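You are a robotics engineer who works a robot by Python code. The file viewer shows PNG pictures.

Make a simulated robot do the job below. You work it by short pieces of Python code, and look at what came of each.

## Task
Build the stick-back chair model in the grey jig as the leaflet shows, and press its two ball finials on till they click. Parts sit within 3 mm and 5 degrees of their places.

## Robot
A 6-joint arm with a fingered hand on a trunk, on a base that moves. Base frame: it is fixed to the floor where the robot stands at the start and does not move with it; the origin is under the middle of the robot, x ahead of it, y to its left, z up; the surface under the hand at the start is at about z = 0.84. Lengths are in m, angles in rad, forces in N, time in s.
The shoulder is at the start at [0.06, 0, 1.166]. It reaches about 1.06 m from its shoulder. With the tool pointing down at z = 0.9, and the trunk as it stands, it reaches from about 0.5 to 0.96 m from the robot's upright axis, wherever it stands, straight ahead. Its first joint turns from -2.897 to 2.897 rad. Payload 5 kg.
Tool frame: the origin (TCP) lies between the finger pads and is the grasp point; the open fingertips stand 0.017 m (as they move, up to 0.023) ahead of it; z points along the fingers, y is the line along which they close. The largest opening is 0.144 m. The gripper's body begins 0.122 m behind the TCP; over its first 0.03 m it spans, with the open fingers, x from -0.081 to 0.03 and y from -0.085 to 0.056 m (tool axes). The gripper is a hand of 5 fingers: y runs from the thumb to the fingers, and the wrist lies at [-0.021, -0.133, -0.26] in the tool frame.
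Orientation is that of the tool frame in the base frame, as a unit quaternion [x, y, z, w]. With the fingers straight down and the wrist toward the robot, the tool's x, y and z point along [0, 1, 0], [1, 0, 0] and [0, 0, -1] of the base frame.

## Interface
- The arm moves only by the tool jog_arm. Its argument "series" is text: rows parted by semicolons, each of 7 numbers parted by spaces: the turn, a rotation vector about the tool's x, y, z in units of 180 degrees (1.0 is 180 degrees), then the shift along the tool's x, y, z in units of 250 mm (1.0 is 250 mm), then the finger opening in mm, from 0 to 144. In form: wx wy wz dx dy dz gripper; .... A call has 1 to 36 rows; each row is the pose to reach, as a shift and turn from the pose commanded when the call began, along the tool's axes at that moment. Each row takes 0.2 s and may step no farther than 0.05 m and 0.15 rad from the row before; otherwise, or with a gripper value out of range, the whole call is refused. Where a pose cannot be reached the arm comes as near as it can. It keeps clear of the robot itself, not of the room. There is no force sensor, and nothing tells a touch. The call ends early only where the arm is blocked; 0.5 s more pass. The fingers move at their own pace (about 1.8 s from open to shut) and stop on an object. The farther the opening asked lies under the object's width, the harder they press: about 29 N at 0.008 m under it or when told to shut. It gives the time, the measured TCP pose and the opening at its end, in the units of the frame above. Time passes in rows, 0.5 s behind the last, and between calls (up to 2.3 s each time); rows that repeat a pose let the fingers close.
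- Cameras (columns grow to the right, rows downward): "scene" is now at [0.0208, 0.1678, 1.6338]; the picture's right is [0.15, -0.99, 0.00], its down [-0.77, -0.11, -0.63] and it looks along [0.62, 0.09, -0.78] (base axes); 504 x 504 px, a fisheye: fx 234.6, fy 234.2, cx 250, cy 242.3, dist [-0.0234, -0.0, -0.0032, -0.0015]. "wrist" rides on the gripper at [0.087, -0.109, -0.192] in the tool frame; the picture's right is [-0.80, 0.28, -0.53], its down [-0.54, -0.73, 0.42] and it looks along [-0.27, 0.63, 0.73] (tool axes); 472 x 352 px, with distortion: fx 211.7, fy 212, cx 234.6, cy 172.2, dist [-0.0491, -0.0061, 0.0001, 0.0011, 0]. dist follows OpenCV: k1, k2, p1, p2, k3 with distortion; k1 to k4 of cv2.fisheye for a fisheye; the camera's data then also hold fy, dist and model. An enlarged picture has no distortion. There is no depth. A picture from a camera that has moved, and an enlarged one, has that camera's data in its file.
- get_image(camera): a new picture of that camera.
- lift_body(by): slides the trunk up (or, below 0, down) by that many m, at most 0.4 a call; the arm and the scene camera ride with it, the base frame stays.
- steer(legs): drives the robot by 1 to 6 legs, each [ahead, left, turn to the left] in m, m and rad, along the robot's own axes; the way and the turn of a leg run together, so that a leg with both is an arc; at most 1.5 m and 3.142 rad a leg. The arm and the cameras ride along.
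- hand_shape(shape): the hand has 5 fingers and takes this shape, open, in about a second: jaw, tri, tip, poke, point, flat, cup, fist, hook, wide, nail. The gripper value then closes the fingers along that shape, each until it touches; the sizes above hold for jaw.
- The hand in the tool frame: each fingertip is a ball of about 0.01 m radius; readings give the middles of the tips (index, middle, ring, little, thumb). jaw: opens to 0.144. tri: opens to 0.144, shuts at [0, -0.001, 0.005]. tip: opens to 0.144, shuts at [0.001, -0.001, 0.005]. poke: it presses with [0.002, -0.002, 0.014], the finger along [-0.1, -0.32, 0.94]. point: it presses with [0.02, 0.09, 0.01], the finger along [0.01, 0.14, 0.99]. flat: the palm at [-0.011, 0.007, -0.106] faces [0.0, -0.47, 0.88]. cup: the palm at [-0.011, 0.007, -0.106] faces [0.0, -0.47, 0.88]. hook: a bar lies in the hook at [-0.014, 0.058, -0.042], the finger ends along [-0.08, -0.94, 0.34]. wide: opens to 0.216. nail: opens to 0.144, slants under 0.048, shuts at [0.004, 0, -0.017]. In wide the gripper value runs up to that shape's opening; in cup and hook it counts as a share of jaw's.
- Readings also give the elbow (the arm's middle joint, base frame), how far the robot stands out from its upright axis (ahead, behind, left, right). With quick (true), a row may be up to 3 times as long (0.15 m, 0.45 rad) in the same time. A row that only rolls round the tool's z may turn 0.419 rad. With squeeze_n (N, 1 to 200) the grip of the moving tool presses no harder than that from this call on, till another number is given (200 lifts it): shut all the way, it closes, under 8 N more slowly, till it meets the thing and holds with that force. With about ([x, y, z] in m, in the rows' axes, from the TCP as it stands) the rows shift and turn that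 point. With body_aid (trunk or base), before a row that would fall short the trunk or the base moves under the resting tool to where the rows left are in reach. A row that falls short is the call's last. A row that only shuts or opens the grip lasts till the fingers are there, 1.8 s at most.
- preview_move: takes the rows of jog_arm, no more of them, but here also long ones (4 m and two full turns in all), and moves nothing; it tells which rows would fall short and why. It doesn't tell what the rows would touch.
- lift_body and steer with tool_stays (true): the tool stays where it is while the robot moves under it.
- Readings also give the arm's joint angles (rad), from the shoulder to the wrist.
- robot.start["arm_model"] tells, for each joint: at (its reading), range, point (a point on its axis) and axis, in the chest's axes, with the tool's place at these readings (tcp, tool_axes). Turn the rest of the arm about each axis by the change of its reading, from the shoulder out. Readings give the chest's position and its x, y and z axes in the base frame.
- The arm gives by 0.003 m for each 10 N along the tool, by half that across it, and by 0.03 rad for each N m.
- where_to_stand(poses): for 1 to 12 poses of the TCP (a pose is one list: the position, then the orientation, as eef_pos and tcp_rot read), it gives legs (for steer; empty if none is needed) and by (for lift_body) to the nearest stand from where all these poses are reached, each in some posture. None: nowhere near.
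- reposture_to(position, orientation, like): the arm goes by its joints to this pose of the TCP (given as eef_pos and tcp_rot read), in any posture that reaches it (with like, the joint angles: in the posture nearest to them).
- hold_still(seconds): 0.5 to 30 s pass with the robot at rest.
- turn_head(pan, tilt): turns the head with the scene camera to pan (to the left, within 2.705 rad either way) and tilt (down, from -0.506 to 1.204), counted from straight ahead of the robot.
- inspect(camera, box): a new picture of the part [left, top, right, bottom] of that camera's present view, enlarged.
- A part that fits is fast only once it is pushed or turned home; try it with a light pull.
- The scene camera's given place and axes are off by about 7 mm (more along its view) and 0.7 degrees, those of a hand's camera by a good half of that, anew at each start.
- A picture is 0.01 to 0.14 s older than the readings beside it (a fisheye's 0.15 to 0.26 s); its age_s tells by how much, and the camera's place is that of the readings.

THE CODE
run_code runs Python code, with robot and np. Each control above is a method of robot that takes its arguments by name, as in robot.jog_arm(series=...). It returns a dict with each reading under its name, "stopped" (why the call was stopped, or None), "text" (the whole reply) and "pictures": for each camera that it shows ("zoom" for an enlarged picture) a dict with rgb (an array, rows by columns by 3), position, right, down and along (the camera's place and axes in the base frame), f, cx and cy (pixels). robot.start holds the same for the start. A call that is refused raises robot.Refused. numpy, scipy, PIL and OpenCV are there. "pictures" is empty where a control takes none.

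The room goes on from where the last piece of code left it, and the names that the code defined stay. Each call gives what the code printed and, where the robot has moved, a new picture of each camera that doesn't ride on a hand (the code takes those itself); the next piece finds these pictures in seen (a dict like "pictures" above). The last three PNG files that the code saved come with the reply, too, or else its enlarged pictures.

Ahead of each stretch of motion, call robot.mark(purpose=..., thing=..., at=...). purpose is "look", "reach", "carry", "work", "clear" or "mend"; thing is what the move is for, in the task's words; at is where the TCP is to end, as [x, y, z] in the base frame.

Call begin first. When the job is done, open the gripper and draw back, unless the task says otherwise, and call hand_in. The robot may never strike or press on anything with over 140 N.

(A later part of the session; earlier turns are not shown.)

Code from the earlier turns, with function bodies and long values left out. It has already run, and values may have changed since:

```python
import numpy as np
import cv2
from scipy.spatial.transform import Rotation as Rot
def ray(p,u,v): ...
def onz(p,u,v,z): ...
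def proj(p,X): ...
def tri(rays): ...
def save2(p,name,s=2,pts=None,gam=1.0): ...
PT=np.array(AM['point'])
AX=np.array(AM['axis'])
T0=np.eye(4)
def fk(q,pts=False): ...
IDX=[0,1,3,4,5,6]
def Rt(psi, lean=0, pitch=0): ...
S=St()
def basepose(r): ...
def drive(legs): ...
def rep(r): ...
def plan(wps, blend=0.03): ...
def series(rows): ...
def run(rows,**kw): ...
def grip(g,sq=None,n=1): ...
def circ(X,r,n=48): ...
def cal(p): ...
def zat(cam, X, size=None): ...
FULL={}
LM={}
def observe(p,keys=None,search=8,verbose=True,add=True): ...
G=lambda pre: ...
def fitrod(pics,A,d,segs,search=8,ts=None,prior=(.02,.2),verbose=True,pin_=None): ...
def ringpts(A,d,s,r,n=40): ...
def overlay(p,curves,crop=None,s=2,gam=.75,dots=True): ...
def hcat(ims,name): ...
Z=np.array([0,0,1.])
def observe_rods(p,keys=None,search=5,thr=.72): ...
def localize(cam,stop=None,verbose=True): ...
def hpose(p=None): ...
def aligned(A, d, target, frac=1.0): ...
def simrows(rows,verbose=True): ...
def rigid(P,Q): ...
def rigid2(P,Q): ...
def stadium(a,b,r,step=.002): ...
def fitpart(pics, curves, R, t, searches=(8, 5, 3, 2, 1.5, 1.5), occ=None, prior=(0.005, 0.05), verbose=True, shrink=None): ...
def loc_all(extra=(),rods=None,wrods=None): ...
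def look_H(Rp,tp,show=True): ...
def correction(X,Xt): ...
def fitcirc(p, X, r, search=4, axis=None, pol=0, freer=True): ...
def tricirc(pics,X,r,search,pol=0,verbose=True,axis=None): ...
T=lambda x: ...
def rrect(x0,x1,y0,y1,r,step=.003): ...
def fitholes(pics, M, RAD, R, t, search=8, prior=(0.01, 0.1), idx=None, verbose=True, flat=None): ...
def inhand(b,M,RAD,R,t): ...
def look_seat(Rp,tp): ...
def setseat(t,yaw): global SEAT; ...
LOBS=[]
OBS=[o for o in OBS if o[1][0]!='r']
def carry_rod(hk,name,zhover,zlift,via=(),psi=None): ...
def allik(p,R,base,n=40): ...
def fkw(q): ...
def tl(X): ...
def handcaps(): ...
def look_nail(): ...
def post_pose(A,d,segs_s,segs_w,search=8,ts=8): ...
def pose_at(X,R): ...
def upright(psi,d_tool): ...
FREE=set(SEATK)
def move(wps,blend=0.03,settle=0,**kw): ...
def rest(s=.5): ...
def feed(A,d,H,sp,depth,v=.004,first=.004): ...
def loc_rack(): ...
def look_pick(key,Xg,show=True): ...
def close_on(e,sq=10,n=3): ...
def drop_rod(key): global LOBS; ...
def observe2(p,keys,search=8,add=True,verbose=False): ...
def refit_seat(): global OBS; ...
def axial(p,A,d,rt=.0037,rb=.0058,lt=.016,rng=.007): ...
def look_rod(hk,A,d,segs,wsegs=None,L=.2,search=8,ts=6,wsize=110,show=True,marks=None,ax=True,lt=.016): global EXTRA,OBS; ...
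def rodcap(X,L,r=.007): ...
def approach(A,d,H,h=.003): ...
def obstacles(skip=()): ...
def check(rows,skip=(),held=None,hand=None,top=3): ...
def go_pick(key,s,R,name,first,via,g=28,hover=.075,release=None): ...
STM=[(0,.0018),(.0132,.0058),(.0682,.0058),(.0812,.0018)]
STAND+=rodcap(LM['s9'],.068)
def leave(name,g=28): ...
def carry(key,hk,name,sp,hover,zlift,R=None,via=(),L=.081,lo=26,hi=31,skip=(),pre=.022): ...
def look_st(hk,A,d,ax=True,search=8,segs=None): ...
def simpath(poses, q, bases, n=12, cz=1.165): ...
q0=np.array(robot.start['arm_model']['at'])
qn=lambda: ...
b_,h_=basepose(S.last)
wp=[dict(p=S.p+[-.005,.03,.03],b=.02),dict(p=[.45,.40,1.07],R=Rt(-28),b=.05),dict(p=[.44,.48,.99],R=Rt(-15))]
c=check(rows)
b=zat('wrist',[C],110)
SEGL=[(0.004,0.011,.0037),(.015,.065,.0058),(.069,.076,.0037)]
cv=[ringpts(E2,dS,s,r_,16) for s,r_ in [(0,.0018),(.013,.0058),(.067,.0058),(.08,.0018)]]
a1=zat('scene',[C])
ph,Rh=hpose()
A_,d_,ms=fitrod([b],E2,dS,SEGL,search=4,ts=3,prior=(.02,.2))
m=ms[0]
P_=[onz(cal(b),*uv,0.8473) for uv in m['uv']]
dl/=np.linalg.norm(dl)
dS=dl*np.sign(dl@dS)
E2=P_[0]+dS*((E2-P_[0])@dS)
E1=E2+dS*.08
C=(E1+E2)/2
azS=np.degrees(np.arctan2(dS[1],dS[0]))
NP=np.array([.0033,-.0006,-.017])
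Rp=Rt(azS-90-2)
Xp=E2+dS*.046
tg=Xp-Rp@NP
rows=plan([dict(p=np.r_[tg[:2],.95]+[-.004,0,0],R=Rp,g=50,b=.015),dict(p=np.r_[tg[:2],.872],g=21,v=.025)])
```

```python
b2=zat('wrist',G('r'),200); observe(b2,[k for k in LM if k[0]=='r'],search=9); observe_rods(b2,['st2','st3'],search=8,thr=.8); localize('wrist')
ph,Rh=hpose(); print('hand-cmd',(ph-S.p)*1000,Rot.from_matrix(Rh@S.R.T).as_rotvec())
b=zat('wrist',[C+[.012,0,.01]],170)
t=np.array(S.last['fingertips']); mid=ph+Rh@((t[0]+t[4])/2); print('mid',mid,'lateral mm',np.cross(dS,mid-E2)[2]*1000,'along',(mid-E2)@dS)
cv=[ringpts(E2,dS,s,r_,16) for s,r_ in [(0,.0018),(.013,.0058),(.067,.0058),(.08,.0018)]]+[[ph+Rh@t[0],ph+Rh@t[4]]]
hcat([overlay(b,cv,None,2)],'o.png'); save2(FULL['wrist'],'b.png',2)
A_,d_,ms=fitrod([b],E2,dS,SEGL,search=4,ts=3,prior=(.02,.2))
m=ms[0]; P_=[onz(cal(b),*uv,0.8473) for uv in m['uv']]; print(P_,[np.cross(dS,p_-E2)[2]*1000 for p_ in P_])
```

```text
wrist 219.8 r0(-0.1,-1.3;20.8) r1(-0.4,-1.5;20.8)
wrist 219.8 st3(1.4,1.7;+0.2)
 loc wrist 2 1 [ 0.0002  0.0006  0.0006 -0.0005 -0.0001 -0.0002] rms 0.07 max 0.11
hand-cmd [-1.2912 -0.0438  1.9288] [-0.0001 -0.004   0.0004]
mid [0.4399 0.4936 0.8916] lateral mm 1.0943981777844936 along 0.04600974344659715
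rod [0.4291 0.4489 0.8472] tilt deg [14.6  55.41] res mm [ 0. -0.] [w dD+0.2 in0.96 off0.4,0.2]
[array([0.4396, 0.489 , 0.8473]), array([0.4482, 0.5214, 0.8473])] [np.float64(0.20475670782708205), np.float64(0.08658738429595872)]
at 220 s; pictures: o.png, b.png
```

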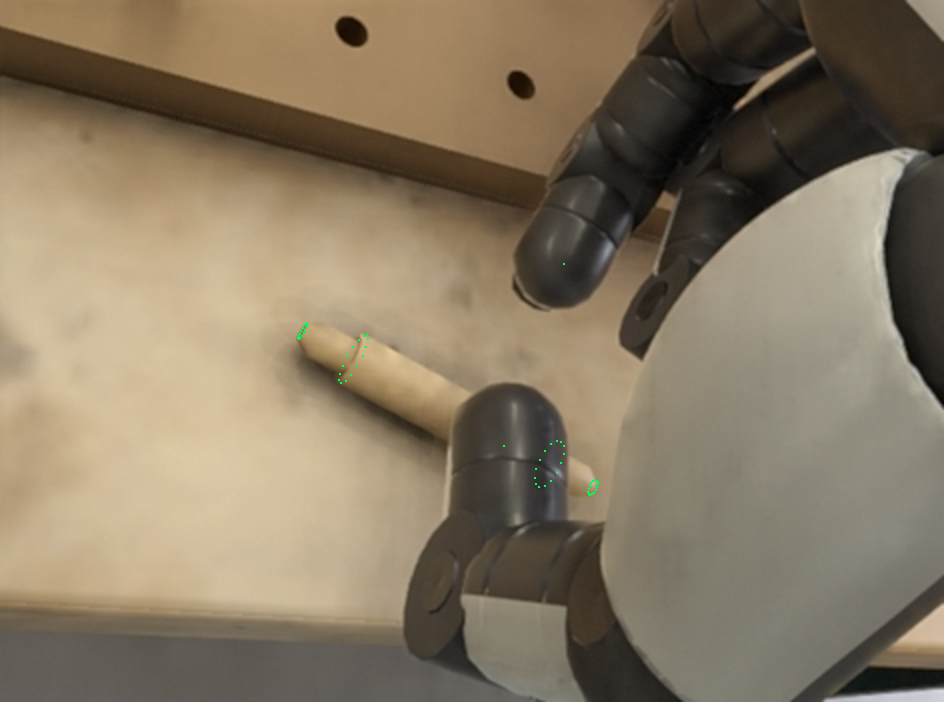

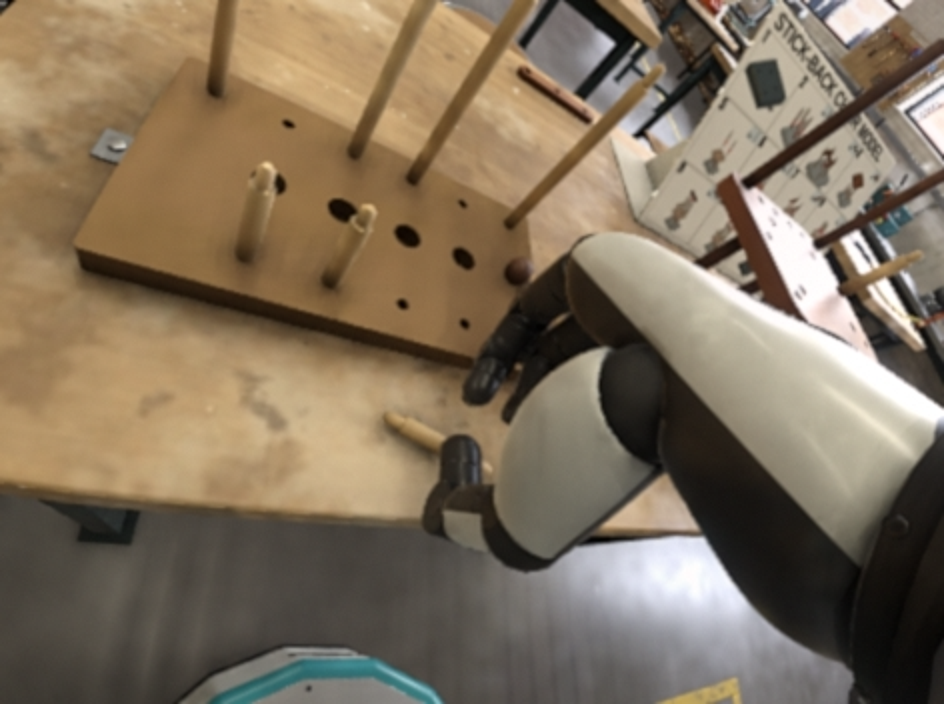

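```python
nl=np.cross(Z,dS); dp=-nl*.0009+Z*(.8355-ph[2]); p1=S.p+dp
move([dict(p=p1+Z*.008,v=.012,b=0),dict(p=p1,v=.004)]); print(S.last['fingertips'])
r=grip(0,sq=5,n=4); t=np.array(r['fingertips']); print(t[[0,4]],np.linalg.norm(t[0]-t[4]))
b=zat('wrist',[C+[.0,0,.005]],150); hcat([overlay(b,[],None,2)],'o.png')
```

```text
t 221.2 pos [0.44   0.4924 0.8351] err mm [-1.5  2.6  1.5] rot err [0.     0.     0.0014] w 0.0212 stop None
  tips [0.0034, 0.0212, -0.0169] [0.004, -0.022, -0.0184] q [-0.522, 0.431, 0.0, 2.375, -1.998, 0.55, 2.456] chest [-0.0601, 0.3306, 1.1658]
[[0.0034, 0.0212, -0.0169], [-0.0117, -0.0058, -0.0674], [-0.0358, -0.0101, -0.0786], [-0.0519, -0.012, -0.0871], [0.004, -0.022, -0.0184]]
t 223.0 pos [0.4404 0.4934 0.8358] err mm [-1.1  3.6  2.2] rot err [0.     0.     0.0014] w 0.0039 stop None
  tips [0.0053, 0.0113, -0.0164] [0.0035, -0.0145, -0.018] q [-0.52, 0.429, 0.0, 2.375, -1.997, 0.548, 2.452] chest [-0.0602, 0.3306, 1.1658]
[[ 0.0053  0.0113 -0.0164]
 [ 0.0035 -0.0145 -0.018 ]] 0.02591215930793881
at 223 s; pictures: scene, o.png
```

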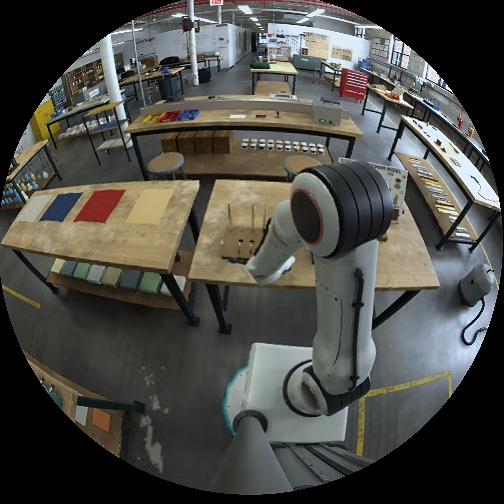

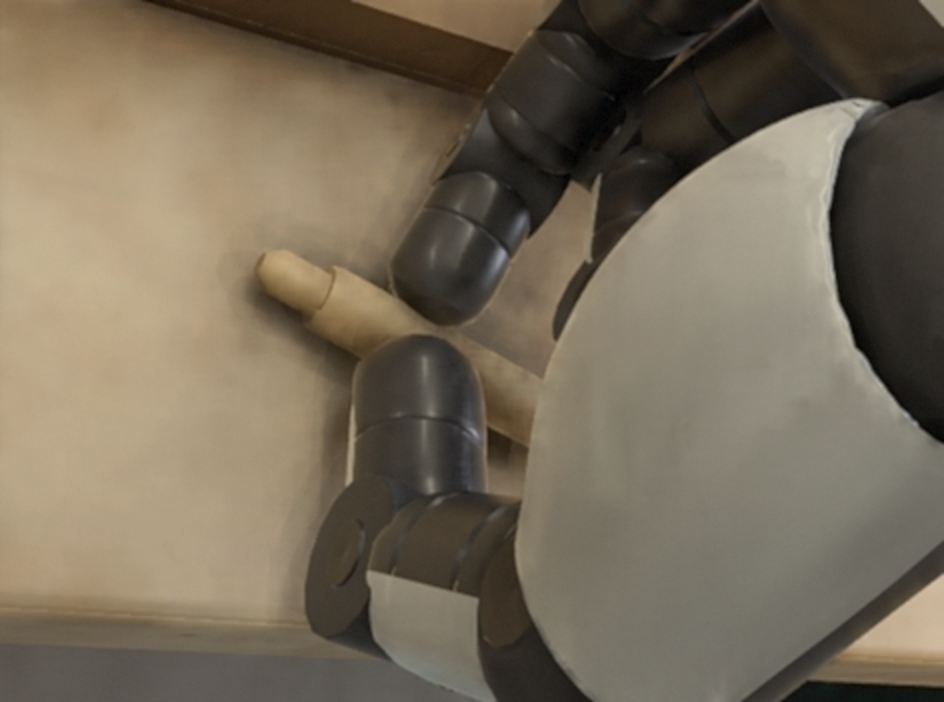

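```python
move([dict(p=S.p+Z*.045,v=.008)]); rest()
t=np.array(S.last['fingertips']); print(t[[0,4]],np.linalg.norm(t[0]-t[4]))
b2=zat('wrist',G('r'),200); observe(b2,[k for k in LM if k[0]=='r'],search=9); observe_rods(b2,['st2','st3'],search=8,thr=.8); localize('wrist')
ph,Rh=hpose()
b=zat('wrist',[ph+Rh@[0.004,0,-.011]],150)
At=np.array([.004-.046,-.0012,-.0112]); dt=np.array([1.,0,0])
cv=[ringpts(ph+Rh@At,Rh@dt,s,r_,16) for s,r_ in [(0,.0018),(.013,.0058),(.067,.0058),(.08,.0018)]]
hcat([overlay(b,cv,None,2)],'o.png')
```

```text
t 224.7 pos [0.4399 0.4912 0.8807] err mm [-1.6  1.4  2.1] rot err [-0.0004 -0.0028  0.0014] w 0.003 stop None
  tips [0.0046, 0.0115, -0.0141] [0.0035, -0.0145, -0.018] q [-0.52, 0.293, 0.0, 2.396, -1.761, 0.525, 2.203] chest [-0.0602, 0.3305, 1.1658]
t 225.2 pos [0.4397 0.4909 0.8809] err mm [-1.8  1.1  2.3] rot err [0.     0.     0.0014] w 0.003 stop None
  tips [0.0046, 0.0115, -0.0141] [0.0035, -0.0145, -0.018] q [-0.52, 0.291, 0.0, 2.398, -1.759, 0.524, 2.201] chest [-0.0602, 0.3305, 1.1658]
[[ 0.0046  0.0115 -0.0141]
 [ 0.0035 -0.0145 -0.018 ]] 0.026313874667178914
wrist 225.2 r0(-0.2,-0.5;20.8) r1(-0.5,-0.7;20.8)
wrist 225.2 st2(0.4,0.5;+0.2)
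 loc wrist 2 1 [ 0.      0.0002  0.0001 -0.0005  0.0005  0.0002] rms 0.13 max 0.22
at 225 s; pictures: scene, o.png
```

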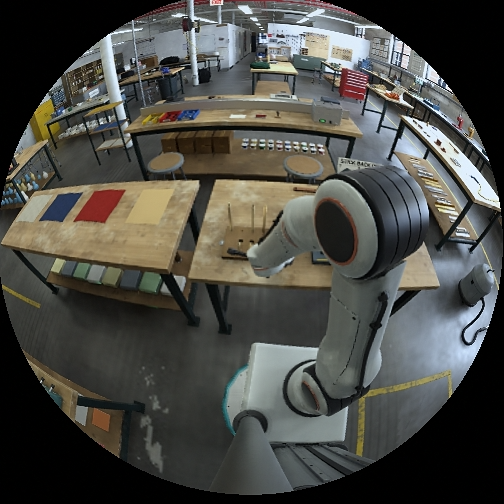

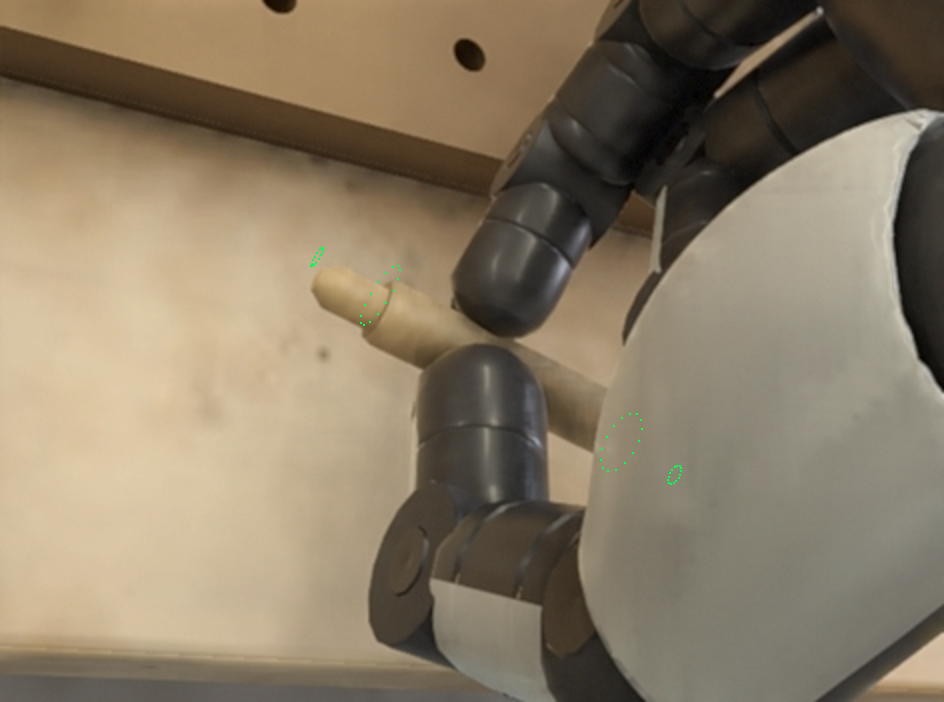

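```python
S.p=ph.copy()
A_,d_,ms=fitrod([b],ph+Rh@At,Rh@dt,[(.036-.012,.034,.0058),(.056,.065,.0058),(.069,.076,.0037)],search=14,ts=10,prior=(.003,.1))
print(Rh.T@(A_-ph),Rh.T@d_)
dt=np.array([.997,-.07,0]);dt/=np.linalg.norm(dt); At=np.array([.004,-.0015,-.0105])-.046*dt
H=LM['s13']; Rf=upright(-20,dt); tgt=H+Z*.012-Rf@At
held=(At,At+dt*.08,.0058)
for via in ([([.45,.47,1.02],Rt(-25,0)),([.46,.32,1.11],Rt(-45,25)),([.49,.18,1.12],Rt(-35,65))],
            [([.45,.47,1.02],Rt(-25,5)),([.46,.32,1.10],Rt(-40,40)),([.49,.18,1.11],Rt(-30,75))],
            [([.45,.47,1.02],Rt(-25,10)),([.46,.32,1.10],Rt(-35,50)),([.49,.18,1.10],Rt(-25,80))]):
    wp=[dict(p=p_,R=R_,b=.06,v=.04) for p_,R_ in via]+[dict(p=tgt+Z*.025,R=Rf,b=.015,v=.035),dict(p=tgt,v=.012)]
    rows=plan(wp); simrows(rows); check(rows,held=held)
```

```text
rod [0.4293 0.4497 0.892 ] tilt deg [12.71 55.83] res mm [-0.04  0.03] [w dD+0.3 in1.00 off4.4,8.9]
[-0.042   0.0012 -0.0125] [ 0.9972 -0.0665  0.0354]
rows 23 max joint step 1.13 max err 0.0 end [ 0.81  0.78  0.    1.88  1.18  1.74 -1.57] min|j6| 0.24 j4 1.88 2.53 j7 -1.57 2.12
clearance mm (row,part): [('seat', 7, 22, 20), ('stRM', 10, 22, 3), ('stRMt', 12, 21, 3)] rows 23
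rows 21 max joint step 1.12 max err 0.0121 end [ 0.81  0.78  0.    1.88  1.18  1.74 -1.57] min|j6| 0.16 j4 1.88 2.57 j7 -1.61 2.14
clearance mm (row,part): [('seat', 7, 20, 20), ('stRM', 10, 20, 3), ('stRMt', 12, 19, 3)] rows 21
rows 20 max joint step 1.6 max err 0.0176 end [ 0.81  0.78  0.    1.88  1.18  1.74 -1.57] min|j6| 0.11 j4 1.88 2.57 j7 -1.66 2.16
clearance mm (row,part): [('seat', 7, 19, 20), ('stRM', 10, 19, 3), ('stRMt', 12, 18, 3)] rows 20
at 225 s; pictures: none, as the robot has not moved
```

```python
def fkw(q,base=None,cz=None):
    b,h=basepose(S.last); base=base or (b[0],b[1],h); cz=cz or S.last['chest position'][2]
    T=fk(q); Rb=Rot.from_euler('z',base[2]).as_matrix(); return Rb@T[:3,3]+[base[0],base[1],cz],Rb@T[:3,:3]
qa=qn(); qb=np.array([0.81,0.78,0,1.88,1.18,1.74,-1.57])
for t_ in np.linspace(0,1,9):
    q_=qa+(qb-qa)*t_; p_,R_=fkw(q_); print(round(t_,2),p_,'z',R_[:,2].round(2),'y',R_[:,1].round(2),'x',R_[:,0].round(2))
```

```text
0.0 [0.4394 0.4913 0.8818] z [ 0.  0. -1.] y [ 0.96 -0.28  0.  ] x [0.28 0.96 0.  ]
0.12 [0.4258 0.3777 0.8634] z [-0.19 -0.14 -0.97] y [ 0.86 -0.51 -0.09] x [ 0.48  0.85 -0.21]
0.25 [0.3645 0.3093 0.8484] z [-0.48 -0.09 -0.87] y [ 0.67 -0.67 -0.3 ] x [ 0.56  0.73 -0.38]
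0.38 [0.2996 0.3043 0.8461] z [-0.7   0.16 -0.7 ] y [ 0.42 -0.7  -0.58] x [ 0.57  0.7  -0.42]
0.5 [0.2759 0.3437 0.8626] z [-0.75  0.48 -0.46] y [ 0.21 -0.5  -0.84] x [ 0.63  0.73 -0.27]
0.62 [0.3127 0.3836 0.898 ] z [-0.62  0.74 -0.24] y [ 0.21 -0.14 -0.97] x [0.76 0.65 0.07]
0.75 [0.3968 0.3803 0.947 ] z [-0.39  0.92 -0.09] y [ 0.49  0.12 -0.87] x [0.78 0.38 0.49]
0.88 [0.4933 0.3093 1.0019] z [-0.08  1.   -0.02] y [ 0.84  0.05 -0.53] x [0.53 0.06 0.85]
1.0 [0.5617 0.1691 1.0563] z [0.34 0.94 0.  ] y [ 0.94 -0.34 -0.07] x [ 0.07 -0.03  1.  ]
at 225 s; pictures: none, as the robot has not moved
```

```python
import io,contextlib,time
def quiet(f,*a,**k):
    with contextlib.redirect_stdout(io.StringIO()): return f(*a,**k)
def jac_ik(p,R,q,base,cz,it=4):
    q=q.copy()
    Rb=Rot.from_euler('z',base[2]).as_matrix(); pl=Rb.T@(p-np.array([base[0],base[1],cz]));Rl=Rb.T@R
    for _ in range(it):
        T=np.eye(4);ax=[];pt=[]
        for i in IDX:
            a=AX[i]/np.linalg.norm(AX[i]); ax.append(T[:3,:3]@a);pt.append(T[:3,:3]@PT[i]+T[:3,3])
            Rr=cv2.Rodrigues(a*(q[i]-q0[i]))[0]; M=np.eye(4);M[:3,:3]=Rr;M[:3,3]=PT[i]-Rr@PT[i];T=T@M
        T=T@T0; ax=np.array(ax);pt=np.array(pt)
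        J=np.r_[np.cross(ax,T[:3,3]-pt).T,.2*ax.T]; e=np.r_[pl-T[:3,3],.2*cv2.Rodrigues(Rl@T[:3,:3].T)[0].ravel()]
        q[IDX]+=np.linalg.solve(J.T@J+1e-6*np.eye(6),J.T@e)
    return q,np.linalg.norm(e)
def qrows(rows,q=None,base=None):
    b,h=basepose(S.last); base=base or (b[0],b[1],h); q=qn() if q is None else q; Q=[q];E=[]
    for p,R,g in rows:
        q,e=jac_ik(p,R,q,base,S.last['chest position'][2]);Q.append(q);E.append(e)
    return np.array(Q),max(E)
def mk(x): return [dict(p=[.445,.48,.97],R=Rt(-20),b=.05,v=.04),dict(p=x[0:3],R=Rt(*x[3:6]),b=.06,v=.04),dict(p=x[6:9],R=Rt(*x[9:12]),b=.06,v=.04),dict(p=tgt+Z*.025,R=Rf,b=.015,v=.035),dict(p=tgt,v=.012)]
def cost(x):
    rows=plan(mk(x)); Q,e=qrows(rows); c=quiet(check,rows[:-4],held=held); d=np.abs(np.diff(Q,axis=0))
    return d.max()*3+len(rows)*.04+max(0,Q[:,3].max()-2.5)*30+max(0,.022-c)*200+e*100,d.max(),len(rows),c,np.abs(Q[:,5]).min()
x=np.array([.47,.32,1.12,-55,15,0,.5,.17,1.13,-45,60,0.]); sg=np.array([.012,.02,.012,8,8,6]*2); rng=np.random.default_rng(1); bc=cost(x); print(bc); t0=time.time()
while time.time()-t0<45:
    y=x+sg*rng.normal(size=12)*(rng.random(12)<.5); c=cost(y)
    if c[0]<bc[0]: x,bc=y,c
print(x,bc); xbest=x.copy()
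```

```text
(np.float64(4.501840200067414), np.float64(1.0281235860481268), 25, np.float64(0.02939276497839543), np.float64(0.2009679950980263))
[  0.4585   0.3449   1.0762 -35.5379   8.2882  10.0384   0.4809   0.2235   1.2213 -50.2385  36.061   17.6647] (np.float64(1.645698274200877), np.float64(0.2285654036164415), 24, np.float64(0.03373223539176342), np.float64(0.524))
at 225 s; pictures: none, as the robot has not moved
```

```python
wp=mk(xbest); wp[-1]['p']=tgt+Z*.002; rows=plan(wp); simrows(rows); check(rows,held=held); txt=robot.preview_move(series=series(rows))['text']; print(txt[:200])
if txt.startswith('every row'):
    robot.mark(purpose='mend',thing='dropped arm stump',at=list(tgt-Z*.025)); run(rows); rest()
    a=zat('scene',[H+Z*.04]); hcat([overlay(a,[circ(H,.00415,20)],None,2)],'o.png'); b=robot.get_image(camera='wrist')['pictures']['wrist']; save2(b,'b.png',2)
```

```text
rows 24 max joint step 0.23 max err 0.0 end [ 0.81  0.78  0.    1.88  1.18  1.74 -1.57] min|j6| 0.53 j4 1.88 2.4 j7 -1.57 2.12
clearance mm (row,part): [('seat', 8, 23, 20), ('stRM', 10, 23, 3), ('stRMt', 12, 22, 3)] rows 24
every row is in reach
fingertips at the last pose, as now bent (base frame): [[0.566, 0.15, 1.063], [0.528, 0.093, 1.047], [0.52, 0.085, 1.023], [0.515, 0.079, 1.007], [0.54, 0.156, 1.063]]
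t 230.4 pos [0.561  0.1655 1.0564] err mm [-0.1 -1.3 -1.9] rot err [-0.0001  0.0011 -0.0029] w 0.0029 stop None
  tips [0.0046, 0.0115, -0.0141] [0.0035, -0.0145, -0.018] q [0.813, 0.771, 0.0, 1.888, 1.189, 1.738, -1.574] chest [-0.06, 0.3292, 1.1647]
t 230.9 pos [0.5609 0.1651 1.0561] err mm [-0.2 -1.7 -2.2] rot err [-0.0021  0.0014 -0.0048] w 0.0029 stop None
  tips [0.0046, 0.0115, -0.0141] [0.0035, -0.0145, -0.018] q [0.815, 0.773, 0.0, 1.887, 1.185, 1.74, -1.573] chest [-0.06, 0.3291, 1.1647]
at 231 s; pictures: scene, o.png, b.png
```

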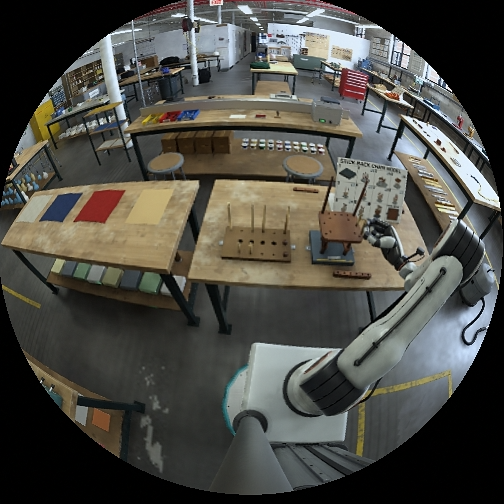

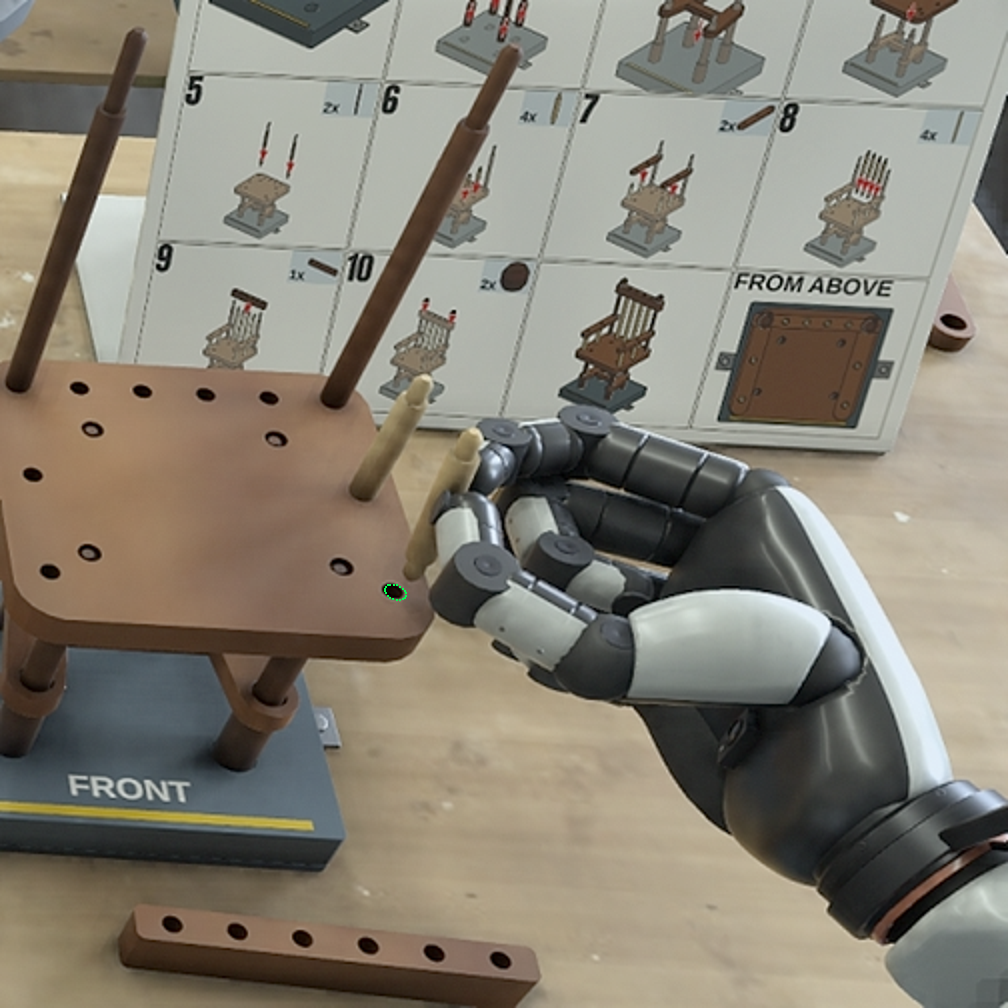

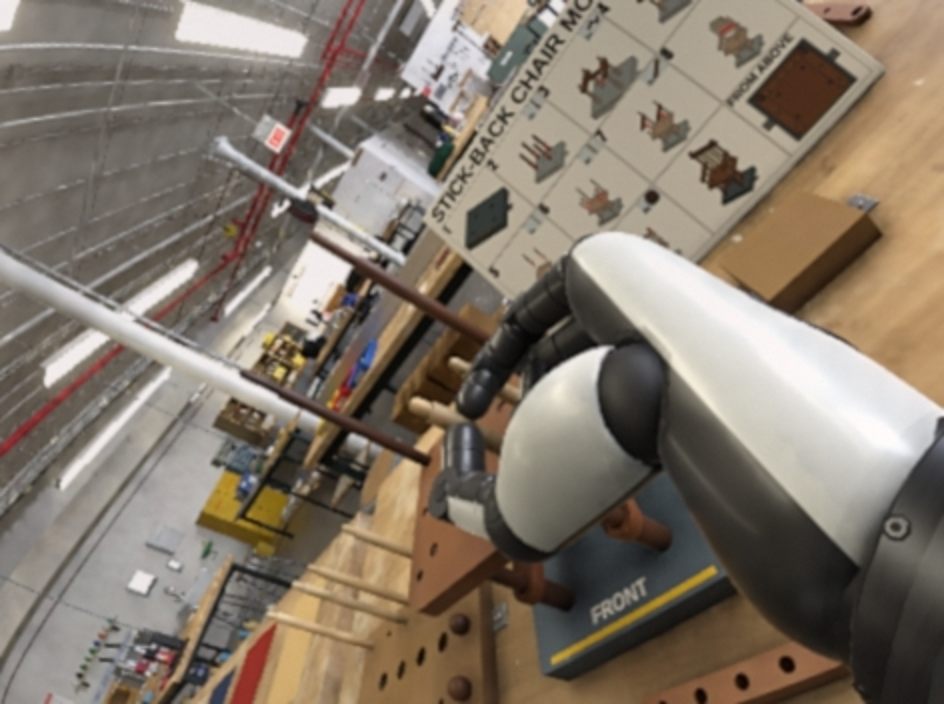

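```python
st=S.last['time']; OBS=[o for o in OBS if o[0]['stop']!=st]; LOBS=[o for o in LOBS if o[0]['stop']!=st]; EXTRA=list(STAND)
a2=zat('scene',G('s')); observe(a,sorted(FREE)+['c0','c1','c2','c3','c4','c5'],search=8); observe(a2,sorted(FREE),search=8); localize('scene')
w1=zat('wrist',[LM['s12'],LM['s10'],LM['s8']],90); w2=zat('wrist',G('r'),100); w3=zat('wrist',[LM['c0'],LM['c1'],LM['c2']],110)
observe(w1,['s12','s8'],search=10); observe(w2,[k for k in LM if k[0]=='r'],search=10); observe(w3,['c0','c1','c2','c3'],search=12); localize('wrist')
ph,Rh=hpose(); print('hand-cmd',(ph-S.p)*1000,Rot.from_matrix(Rh@S.R.T).as_rotvec())
A=ph+Rh@At; d=Rh@dt; b=zat('wrist',[A+d*.05],110)
WS=[(.024,.034,.0058),(.056,.065,.0058),(.0695,.076,.0037)]; SS=[(.004,.011,.0037),(.015,.026,.0058),(.052,.065,.0058),(.0695,.076,.0037)]
A,d,ms=fitrod([a,b],A,d,{0:SS,1:WS},search=12,ts=8)
A,d,ms=fitrod([a,b],A,d,{0:SS,1:WS},search=3,ts=2)
cv=[ringpts(A,d,s,r_,16) for s,r_ in [(0,.0018),(.013,.0058),(.067,.0058),(.08,.0018)]]+[circ(H,.00415,20)]
Xs=LM['s9']; cv2_=[ringpts(Xs,Z,s,r_,16) for s,r_ in [(.055,.0058),(.068,.0018)]]
hcat([overlay(a,cv+cv2_,([A+d*.035],90,130),6),overlay(b,cv+cv2_,None,2)],'o.png'); print((A-H)*1000)
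```

```text
scene 230.9 s1(-1.3,-0.6;8.2) s12(-1.5,-0.6;8.2) s13(-1.5,-0.8;8.3) s2(-1.3,-0.6;8.3) s3(-1.2,-0.6;8.2) s4(-1.3,-0.6;8.2) s8(-1.4,-0.6;8.2) c0(-1.6,-0.7;8.6) c1(-1.5,-0.7;8.6) c2(-1.7,-0.8;8.6) c3(-1.7,-0.8;8.6) c4(-1.7,-0.7;8.6) c5(-1.6,-0.8;8.6)
scene 230.9 s1(-1.3,-0.3;8.2) s12(-1.5,-0.2;8.3) s13(-1.2,-0.3;8.3) s2(-1.3,-0.4;8.3) s3(-1.1,-0.3;8.2) s4(-1.1,-0.3;8.2) s8(-1.4,-0.3;8.3)
 loc scene 20 0 [ 0.0006 -0.0005 -0.0007 -0.0013  0.0003 -0.0004] rms 0.18 max 0.44
wrist 230.9 s12(6.2,-2.2;8.3) s8(5.4,-2.8;8.3)
wrist 230.9 r0(2.4,-0.6;21.0) r1(2.1,-0.6;20.9) r2(2.0,-0.6;21.0) r3(1.8,-0.7;20.9)
wrist 230.9 c1(7.0,1.7;8.8) c2(8.1,1.7;8.8) c3(9.4,1.8;8.9)
 loc wrist 9 0 [-0.0019  0.0013  0.0008  0.0007 -0.0017 -0.0036] rms 0.19 max 0.48
hand-cmd [ 0.7865  0.4787 -1.22  ] [-0.0012 -0.0024 -0.0064]
rod [0.5503 0.1504 1.0152] tilt deg [-1.04  1.36] res mm [-0.  0. -0.  0.] [s dD-1.9 in0.49 off-13.1,-12.8] [w dD+0.3 in0.77 off-0.0,4.8]
rod [0.5494 0.1496 1.0152] tilt deg [-0.74  1.6 ] res mm [-0.  0.  0. -0.] [s dD-0.5 in0.56 off-1.6,-1.0] [w dD-0.1 in0.46 off-0.2,-0.3]
[-6.9438 -7.7732 12.7756]
at 231 s; pictures: o.png
```

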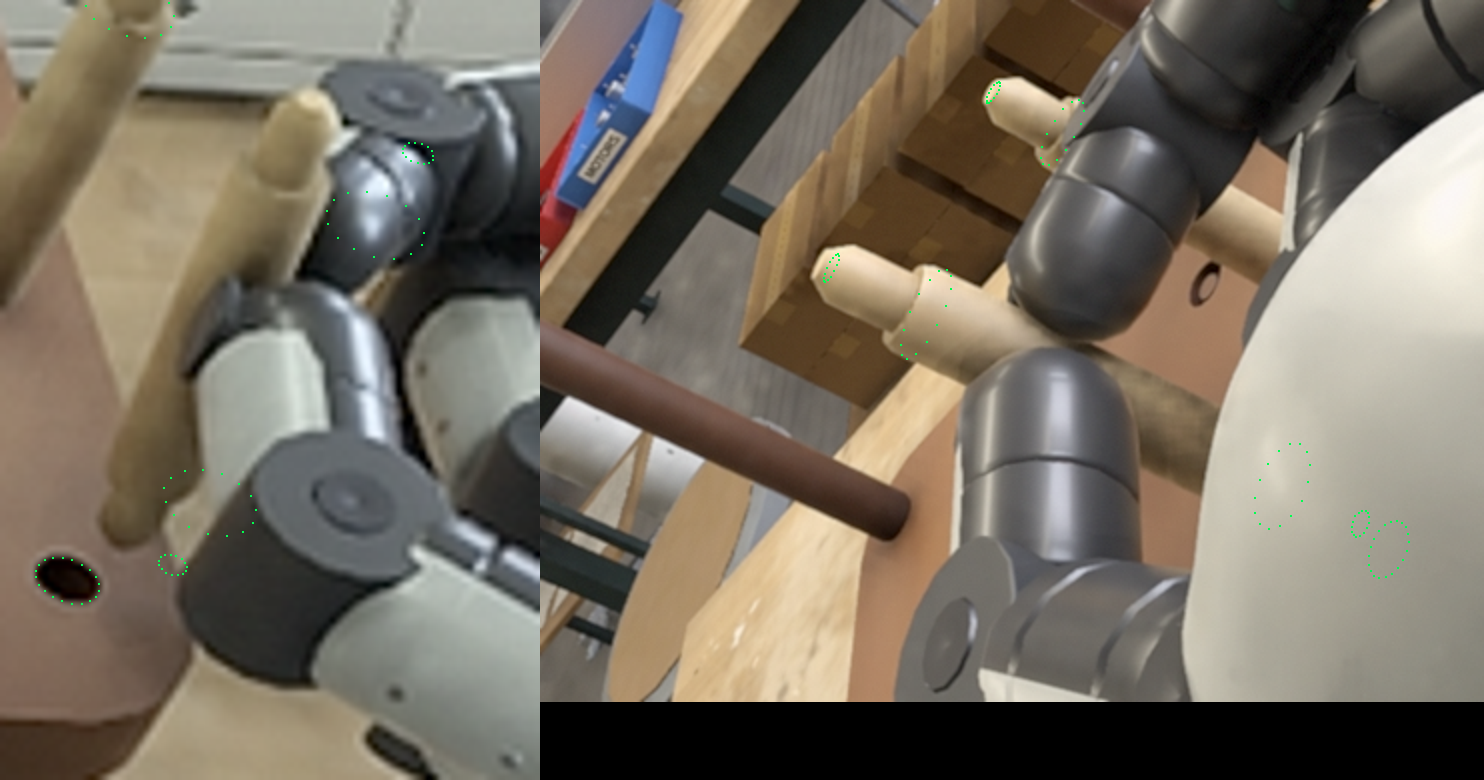

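```python
def unc(p,ctr,w,h,s,uv):
    c=proj(cal(p),ctr); c=(c.min(0)+c.max(0))/2; l,t=int(c[0]-w/2),int(c[1]-h/2); return (np.array(uv)+.5)/s-.5+[l,t]
ctr=[A+d*.035]
uT=unc(a,ctr,90,130,6,(313,100)); uB=unc(a,ctr,90,130,6,(124,537)); wT=(np.array([823-540,262])+.5)/2-.5
T_,e_=tri([ray(cal(a),*uT),ray(cal(b),*wT)]); print(T_,e_)
o_,r_=ray(cal(a),*uB); ts_=np.linspace(.7,1.1,4001); P_=o_+np.outer(ts_,r_); dd=np.abs(np.linalg.norm(P_-T_,axis=1)-.0812); k=np.argsort(dd)[:6]; print(P_[k])
B_=P_[k][np.argmin(P_[k][:,2])]; d=(T_-B_)/np.linalg.norm(T_-B_); A=B_.copy(); print(A,d)
SS=[(.004,.011,.0037),(.014,.02,.0058),(.056,.066,.0058),(.0695,.077,.0037)]
A,d,ms=fitrod([a,b],A,d,{0:SS,1:WS},search=3,ts=3)
A,d,ms=fitrod([a,b],A,d,{0:SS,1:WS},search=2,ts=1.5)
def sil(p,A,d,prof):
    pc=cal(p); n=np.cross(d,A-pc['position']); n/=np.linalg.norm(n); out=[]
    for s0,s1,r_ in prof:
        for s in np.arange(s0,s1,.002): out+=[A+d*s+n*r_,A+d*s-n*r_]
    return out
PST=[(.003,.013,.0037),(.0135,.068,.0058),(.069,.079,.0037)]
cv=[ringpts(A,d,s,r_,16) for s,r_ in STM]+[circ(H,.00415,20)]
hcat([overlay(a,cv+cv2_+[sil(a,A,d,PST)],([A+d*.035],80,110),7),overlay(b,cv+cv2_+[sil(b,A,d,PST)],None,2)],'o.png'); print((A-H)*1000,Rh.T@(A+d*.046-ph),Rh.T@d)
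```

```text
[0.5593 0.1613 1.0924] [9.259054106938218e-05, 9.25905410692935e-05]
[[0.557  0.1533 1.0116]
 [0.4852 0.1942 1.0868]
 [0.4853 0.1942 1.0867]
 [0.5571 0.1533 1.0115]
 [0.5569 0.1534 1.0117]
 [0.4852 0.1942 1.0869]]
[0.5571 0.1533 1.0115] [0.0273 0.0984 0.9948]
rod [0.5548 0.1544 1.0115] tilt deg [2.93 4.78] res mm [-0.  0.  0. -0.] [s dD+0.4 in0.76 off0.1,-0.3] [w dD+0.3 in0.78 off3.3,1.3]
rod [0.5546 0.1545 1.0115] tilt deg [3.11 4.7 ] res mm [-0.  0.  0. -0.] [s dD+0.3 in0.71 off-0.0,-0.0] [w dD+0.3 in0.67 off0.1,-0.1]
[-1.776  -2.8483  9.101 ] [ 0.0001 -0.0014 -0.0101] [ 0.9944 -0.0447  0.0955]
at 231 s; pictures: o.png
```

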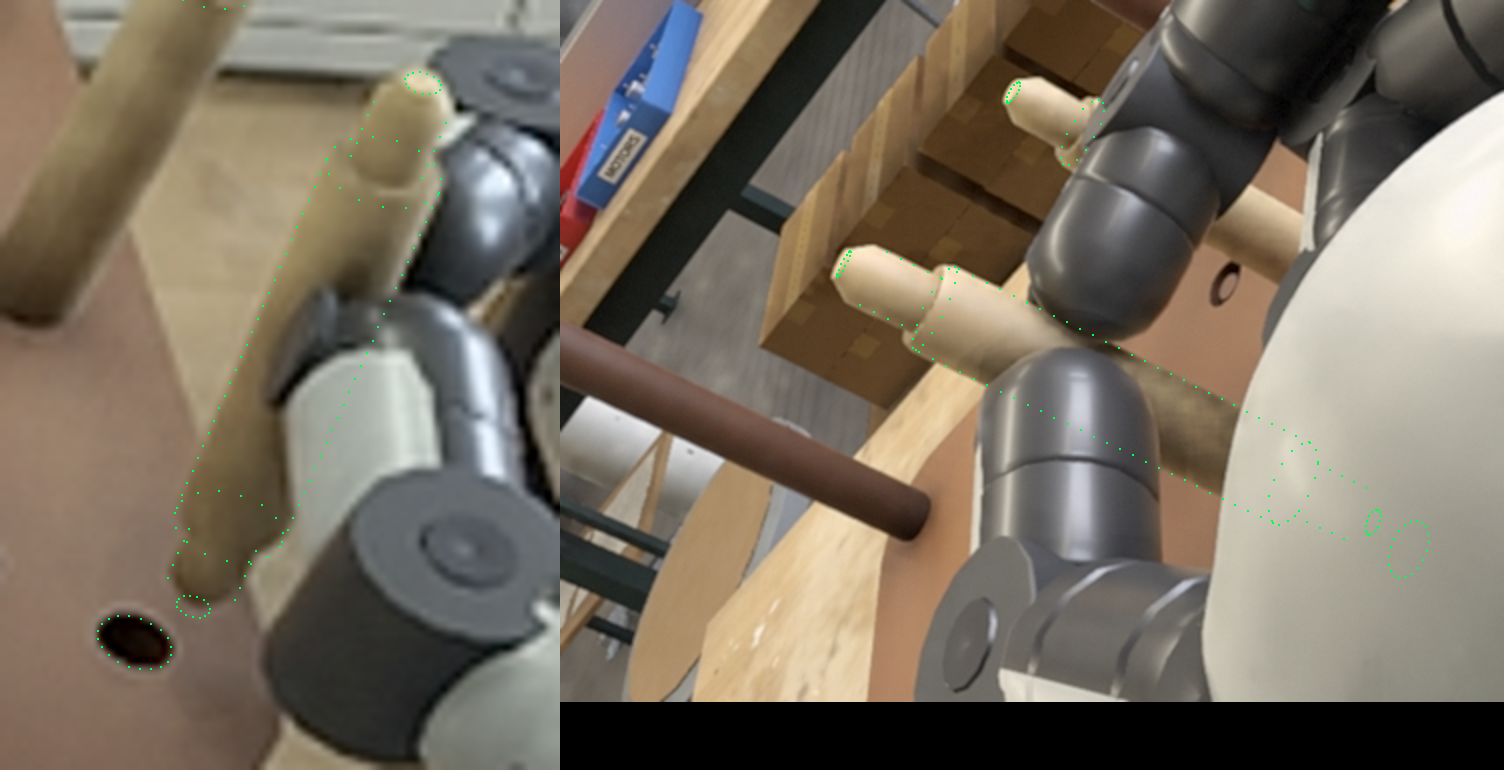

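```python
A=A+d*.0006
p_,R_=aligned(A,d,H-Z*.0135); bias=ph-S.p
check([(p_+bias,R_,0)],top=4)
approach(A,d,H,.003)
def look13():
    global OBS,LOBS,ph,Rh
    st=S.last['time']; OBS=[o for o in OBS if o[0]['stop']!=st]
    a=zat('scene',[H+Z*.04]); observe(a,sorted(FREE-{'s13'})+['c0','c1','c2','c3','c4','c5'],search=8,verbose=False); localize('scene')
    w1=zat('wrist',[LM['s12'],LM['s10'],LM['s8']],90); w2=zat('wrist',G('r'),100); w3=zat('wrist',[LM['c0'],LM['c1'],LM['c2']],110)
    observe(w1,['s12','s8'],search=12); observe(w2,[k for k in LM if k[0]=='r'],search=10); observe(w3,['c0','c1','c2','c3'],search=12); localize('wrist')
    ph,Rh=hpose(); print('hand-cmd',(ph-S.p)*1000,Rot.from_matrix(Rh@S.R.T).as_rotvec())
    A=ph+Rh@At; d=Rh@dt; b=zat('wrist',[A+d*.05],110)
    A,d,ms=fitrod([a,b],A,d,{0:SS,1:WS},search=4,ts=3)
    A,d,ms=fitrod([a,b],A,d,{0:SS,1:WS},search=2,ts=1.5)
    cv=[ringpts(A,d,s,r_,16) for s,r_ in STM]+[circ(H,.00415,20)]
    hcat([overlay(a,cv+cv2_+[sil(a,A,d,PST)],([A+d*.035],80,110),7),overlay(b,cv+cv2_+[sil(b,A,d,PST)],None,2)],'o.png'); print((A-H)*1000,Rh.T@(A+d*.046-ph),Rh.T@d)
    return A,d
At=Rh.T@(A-ph); dt=Rh.T@d
A,d=look13()
```

```text
clearance mm (row,part): [('stRM', 10, 0, 3), ('seat', 10, 0, 8), ('stRMt', 12, 0, 3), ('postR', 65, 0, 3)] rows 1
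t 232.9 pos [0.5591 0.1664 1.0525] err mm [-1.3  0.5 -0.3] rot err [ 0.0011 -0.0037 -0.0049] w 0.0029 stop None
  tips [0.0046, 0.0115, -0.0141] [0.0035, -0.0145, -0.018] q [0.81, 0.848, 0.0, 1.864, 1.175, 1.866, -1.651] chest [-0.06, 0.3291, 1.1647]
t 233.4 pos [0.5592 0.1662 1.0526] err mm [-1.2  0.3 -0.2] rot err [ 0.0011 -0.0037 -0.0049] w 0.0029 stop None
  tips [0.0046, 0.0115, -0.0141] [0.0035, -0.0145, -0.018] q [0.812, 0.85, 0.0, 1.864, 1.175, 1.866, -1.651] chest [-0.0599, 0.3291, 1.1647]
 loc scene 12 0 [ 0.0005 -0.0001 -0.0002 -0.0008  0.0006 -0.0004] rms 0.06 max 0.12
wrist 233.4 s12(7.8,-3.7;8.3)
wrist 233.4 r0(2.9,-1.7;21.0) r1(2.6,-1.7;21.0) r2(2.3,-1.7;20.9)
wrist 233.4 c1(9.1,2.1;8.9) c2(10.6,2.3;8.9) c3(12.6,2.7;8.9)
 loc wrist 7 0 [-0.0026  0.0013  0.001  -0.0003 -0.0022 -0.0057] rms 0.14 max 0.22
hand-cmd [-0.4196  2.0656  0.5274] [-0.0014 -0.0062 -0.0065]
rod [0.5555 0.1588 1.0071] tilt deg [-0.43  0.2 ] res mm [ 0. -0. -0.  0.] [s dD+0.3 in0.88 off0.0,0.1] [w dD+0.5 in1.00 off0.2,0.6]
rod [0.5555 0.1588 1.0071] tilt deg [-0.43  0.19] res mm [ 0. -0.  0. -0.] [s dD+0.3 in0.86 off0.0,-0.0] [w dD+0.5 in0.96 off0.0,-0.0]
[-0.8437  1.4798  4.7331] [ 0.0007 -0.0014 -0.01  ] [ 0.9941 -0.0486  0.0968]
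at 233 s; pictures: scene, o.png
```

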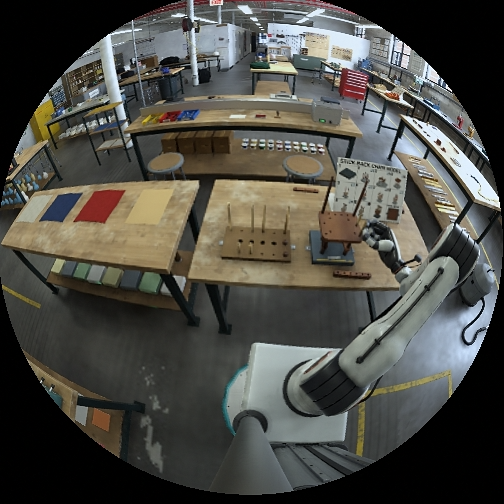

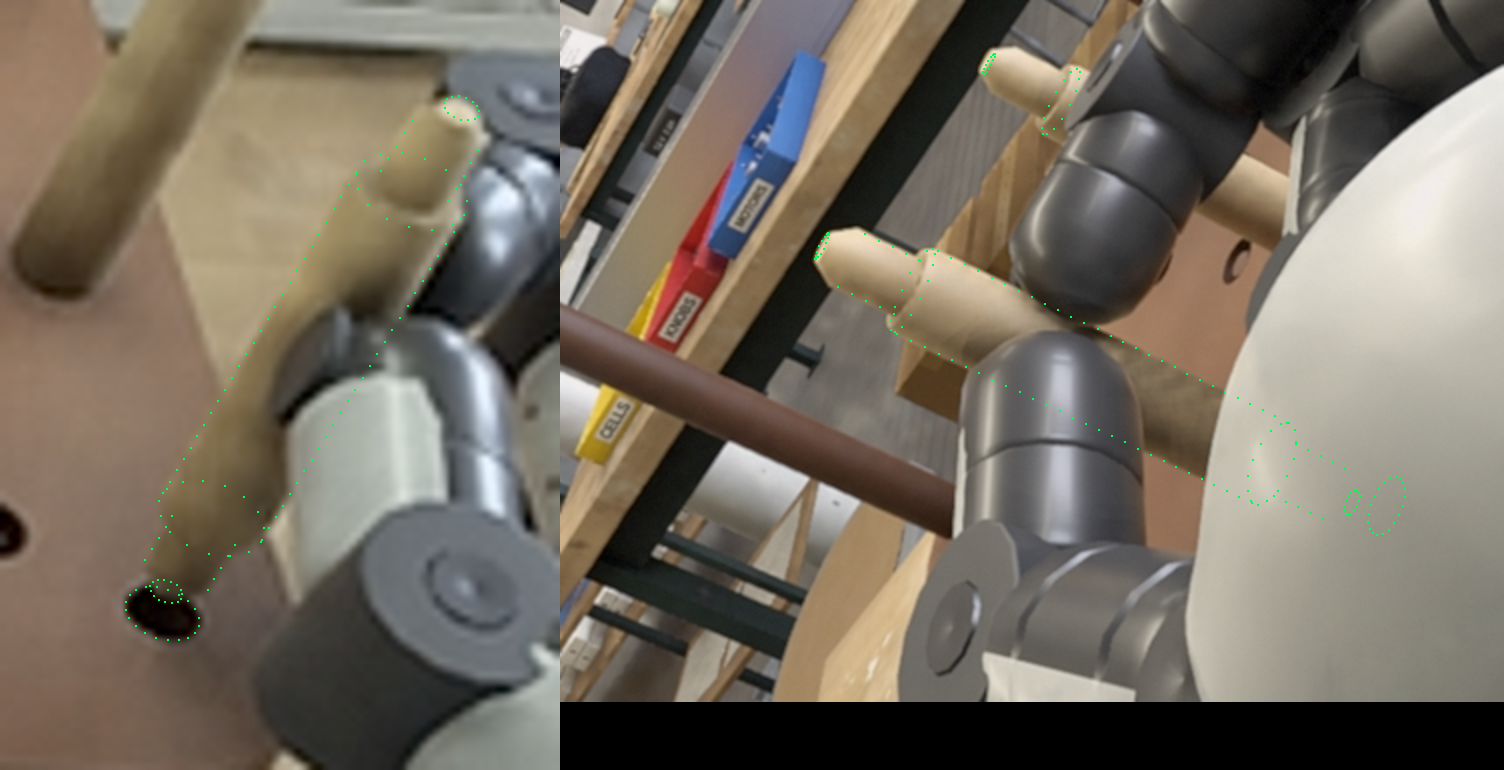

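```python
At=Rh.T@(A-ph); dt=Rh.T@d
feed(A,d,H,.046,.0137)
SS=[(.014,.02,.0058),(.056,.066,.0058),(.0695,.077,.0037)]
A,d=look13()
```

```text
t 235.1 pos [0.5594 0.1663 1.0362] err mm [-2.1  2.1  1.8] rot err [ 0.0011 -0.0037 -0.0049] w 0.0029 stop None
  tips [0.0046, 0.0115, -0.0141] [0.0035, -0.0145, -0.018] q [0.812, 0.892, 0.0, 1.841, 1.171, 1.873, -1.676] chest [-0.0599, 0.329, 1.1647]
t 235.6 pos [0.5594 0.1663 1.0363] err mm [-2.1  2.1  1.9] rot err [ 0.0011 -0.0037 -0.0049] w 0.0029 stop None
  tips [0.0046, 0.0115, -0.0141] [0.0035, -0.0145, -0.018] q [0.812, 0.892, 0.0, 1.841, 1.171, 1.871, -1.674] chest [-0.0599, 0.3291, 1.1647]
 loc scene 12 0 [ 0.0006 -0.     -0.0005 -0.0009  0.0004 -0.0006] rms 0.08 max 0.2
wrist 235.6 s12(11.4,-3.4;8.3) s8(10.1,-4.3;8.3)
wrist 235.6 r0(5.1,-1.6;21.0) r1(4.7,-1.6;21.0) r2(4.4,-1.6;21.0) r3(4.2,-1.8;20.9)
wrist 235.6 c1(14.0,1.7;8.9)
 loc wrist 7 0 [-0.0036  0.0014  0.0015 -0.0005 -0.0016 -0.0044] rms 0.25 max 0.66
hand-cmd [-1.14    2.6797  1.8661] [-0.001  -0.0064 -0.0063]
rod [0.5557 0.1573 0.99  ] tilt deg [-0.23  0.62] res mm [-0.  0. -0.  0.] [s dD+0.4 in0.82 off-0.6,0.1] [w dD+0.5 in0.96 off0.1,0.3]
rod [0.5557 0.1573 0.99  ] tilt deg [-0.21  0.62] res mm [-0.  0.  0. -0.] [s dD+0.4 in0.81 off-0.0,-0.0] [w dD+0.5 in0.96 off0.0,0.0]
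[ -0.6857  -0.018  -12.3661] [ 0.0007 -0.0015 -0.0102] [ 0.9933 -0.0475  0.1054]
at 236 s; pictures: scene, o.png
```

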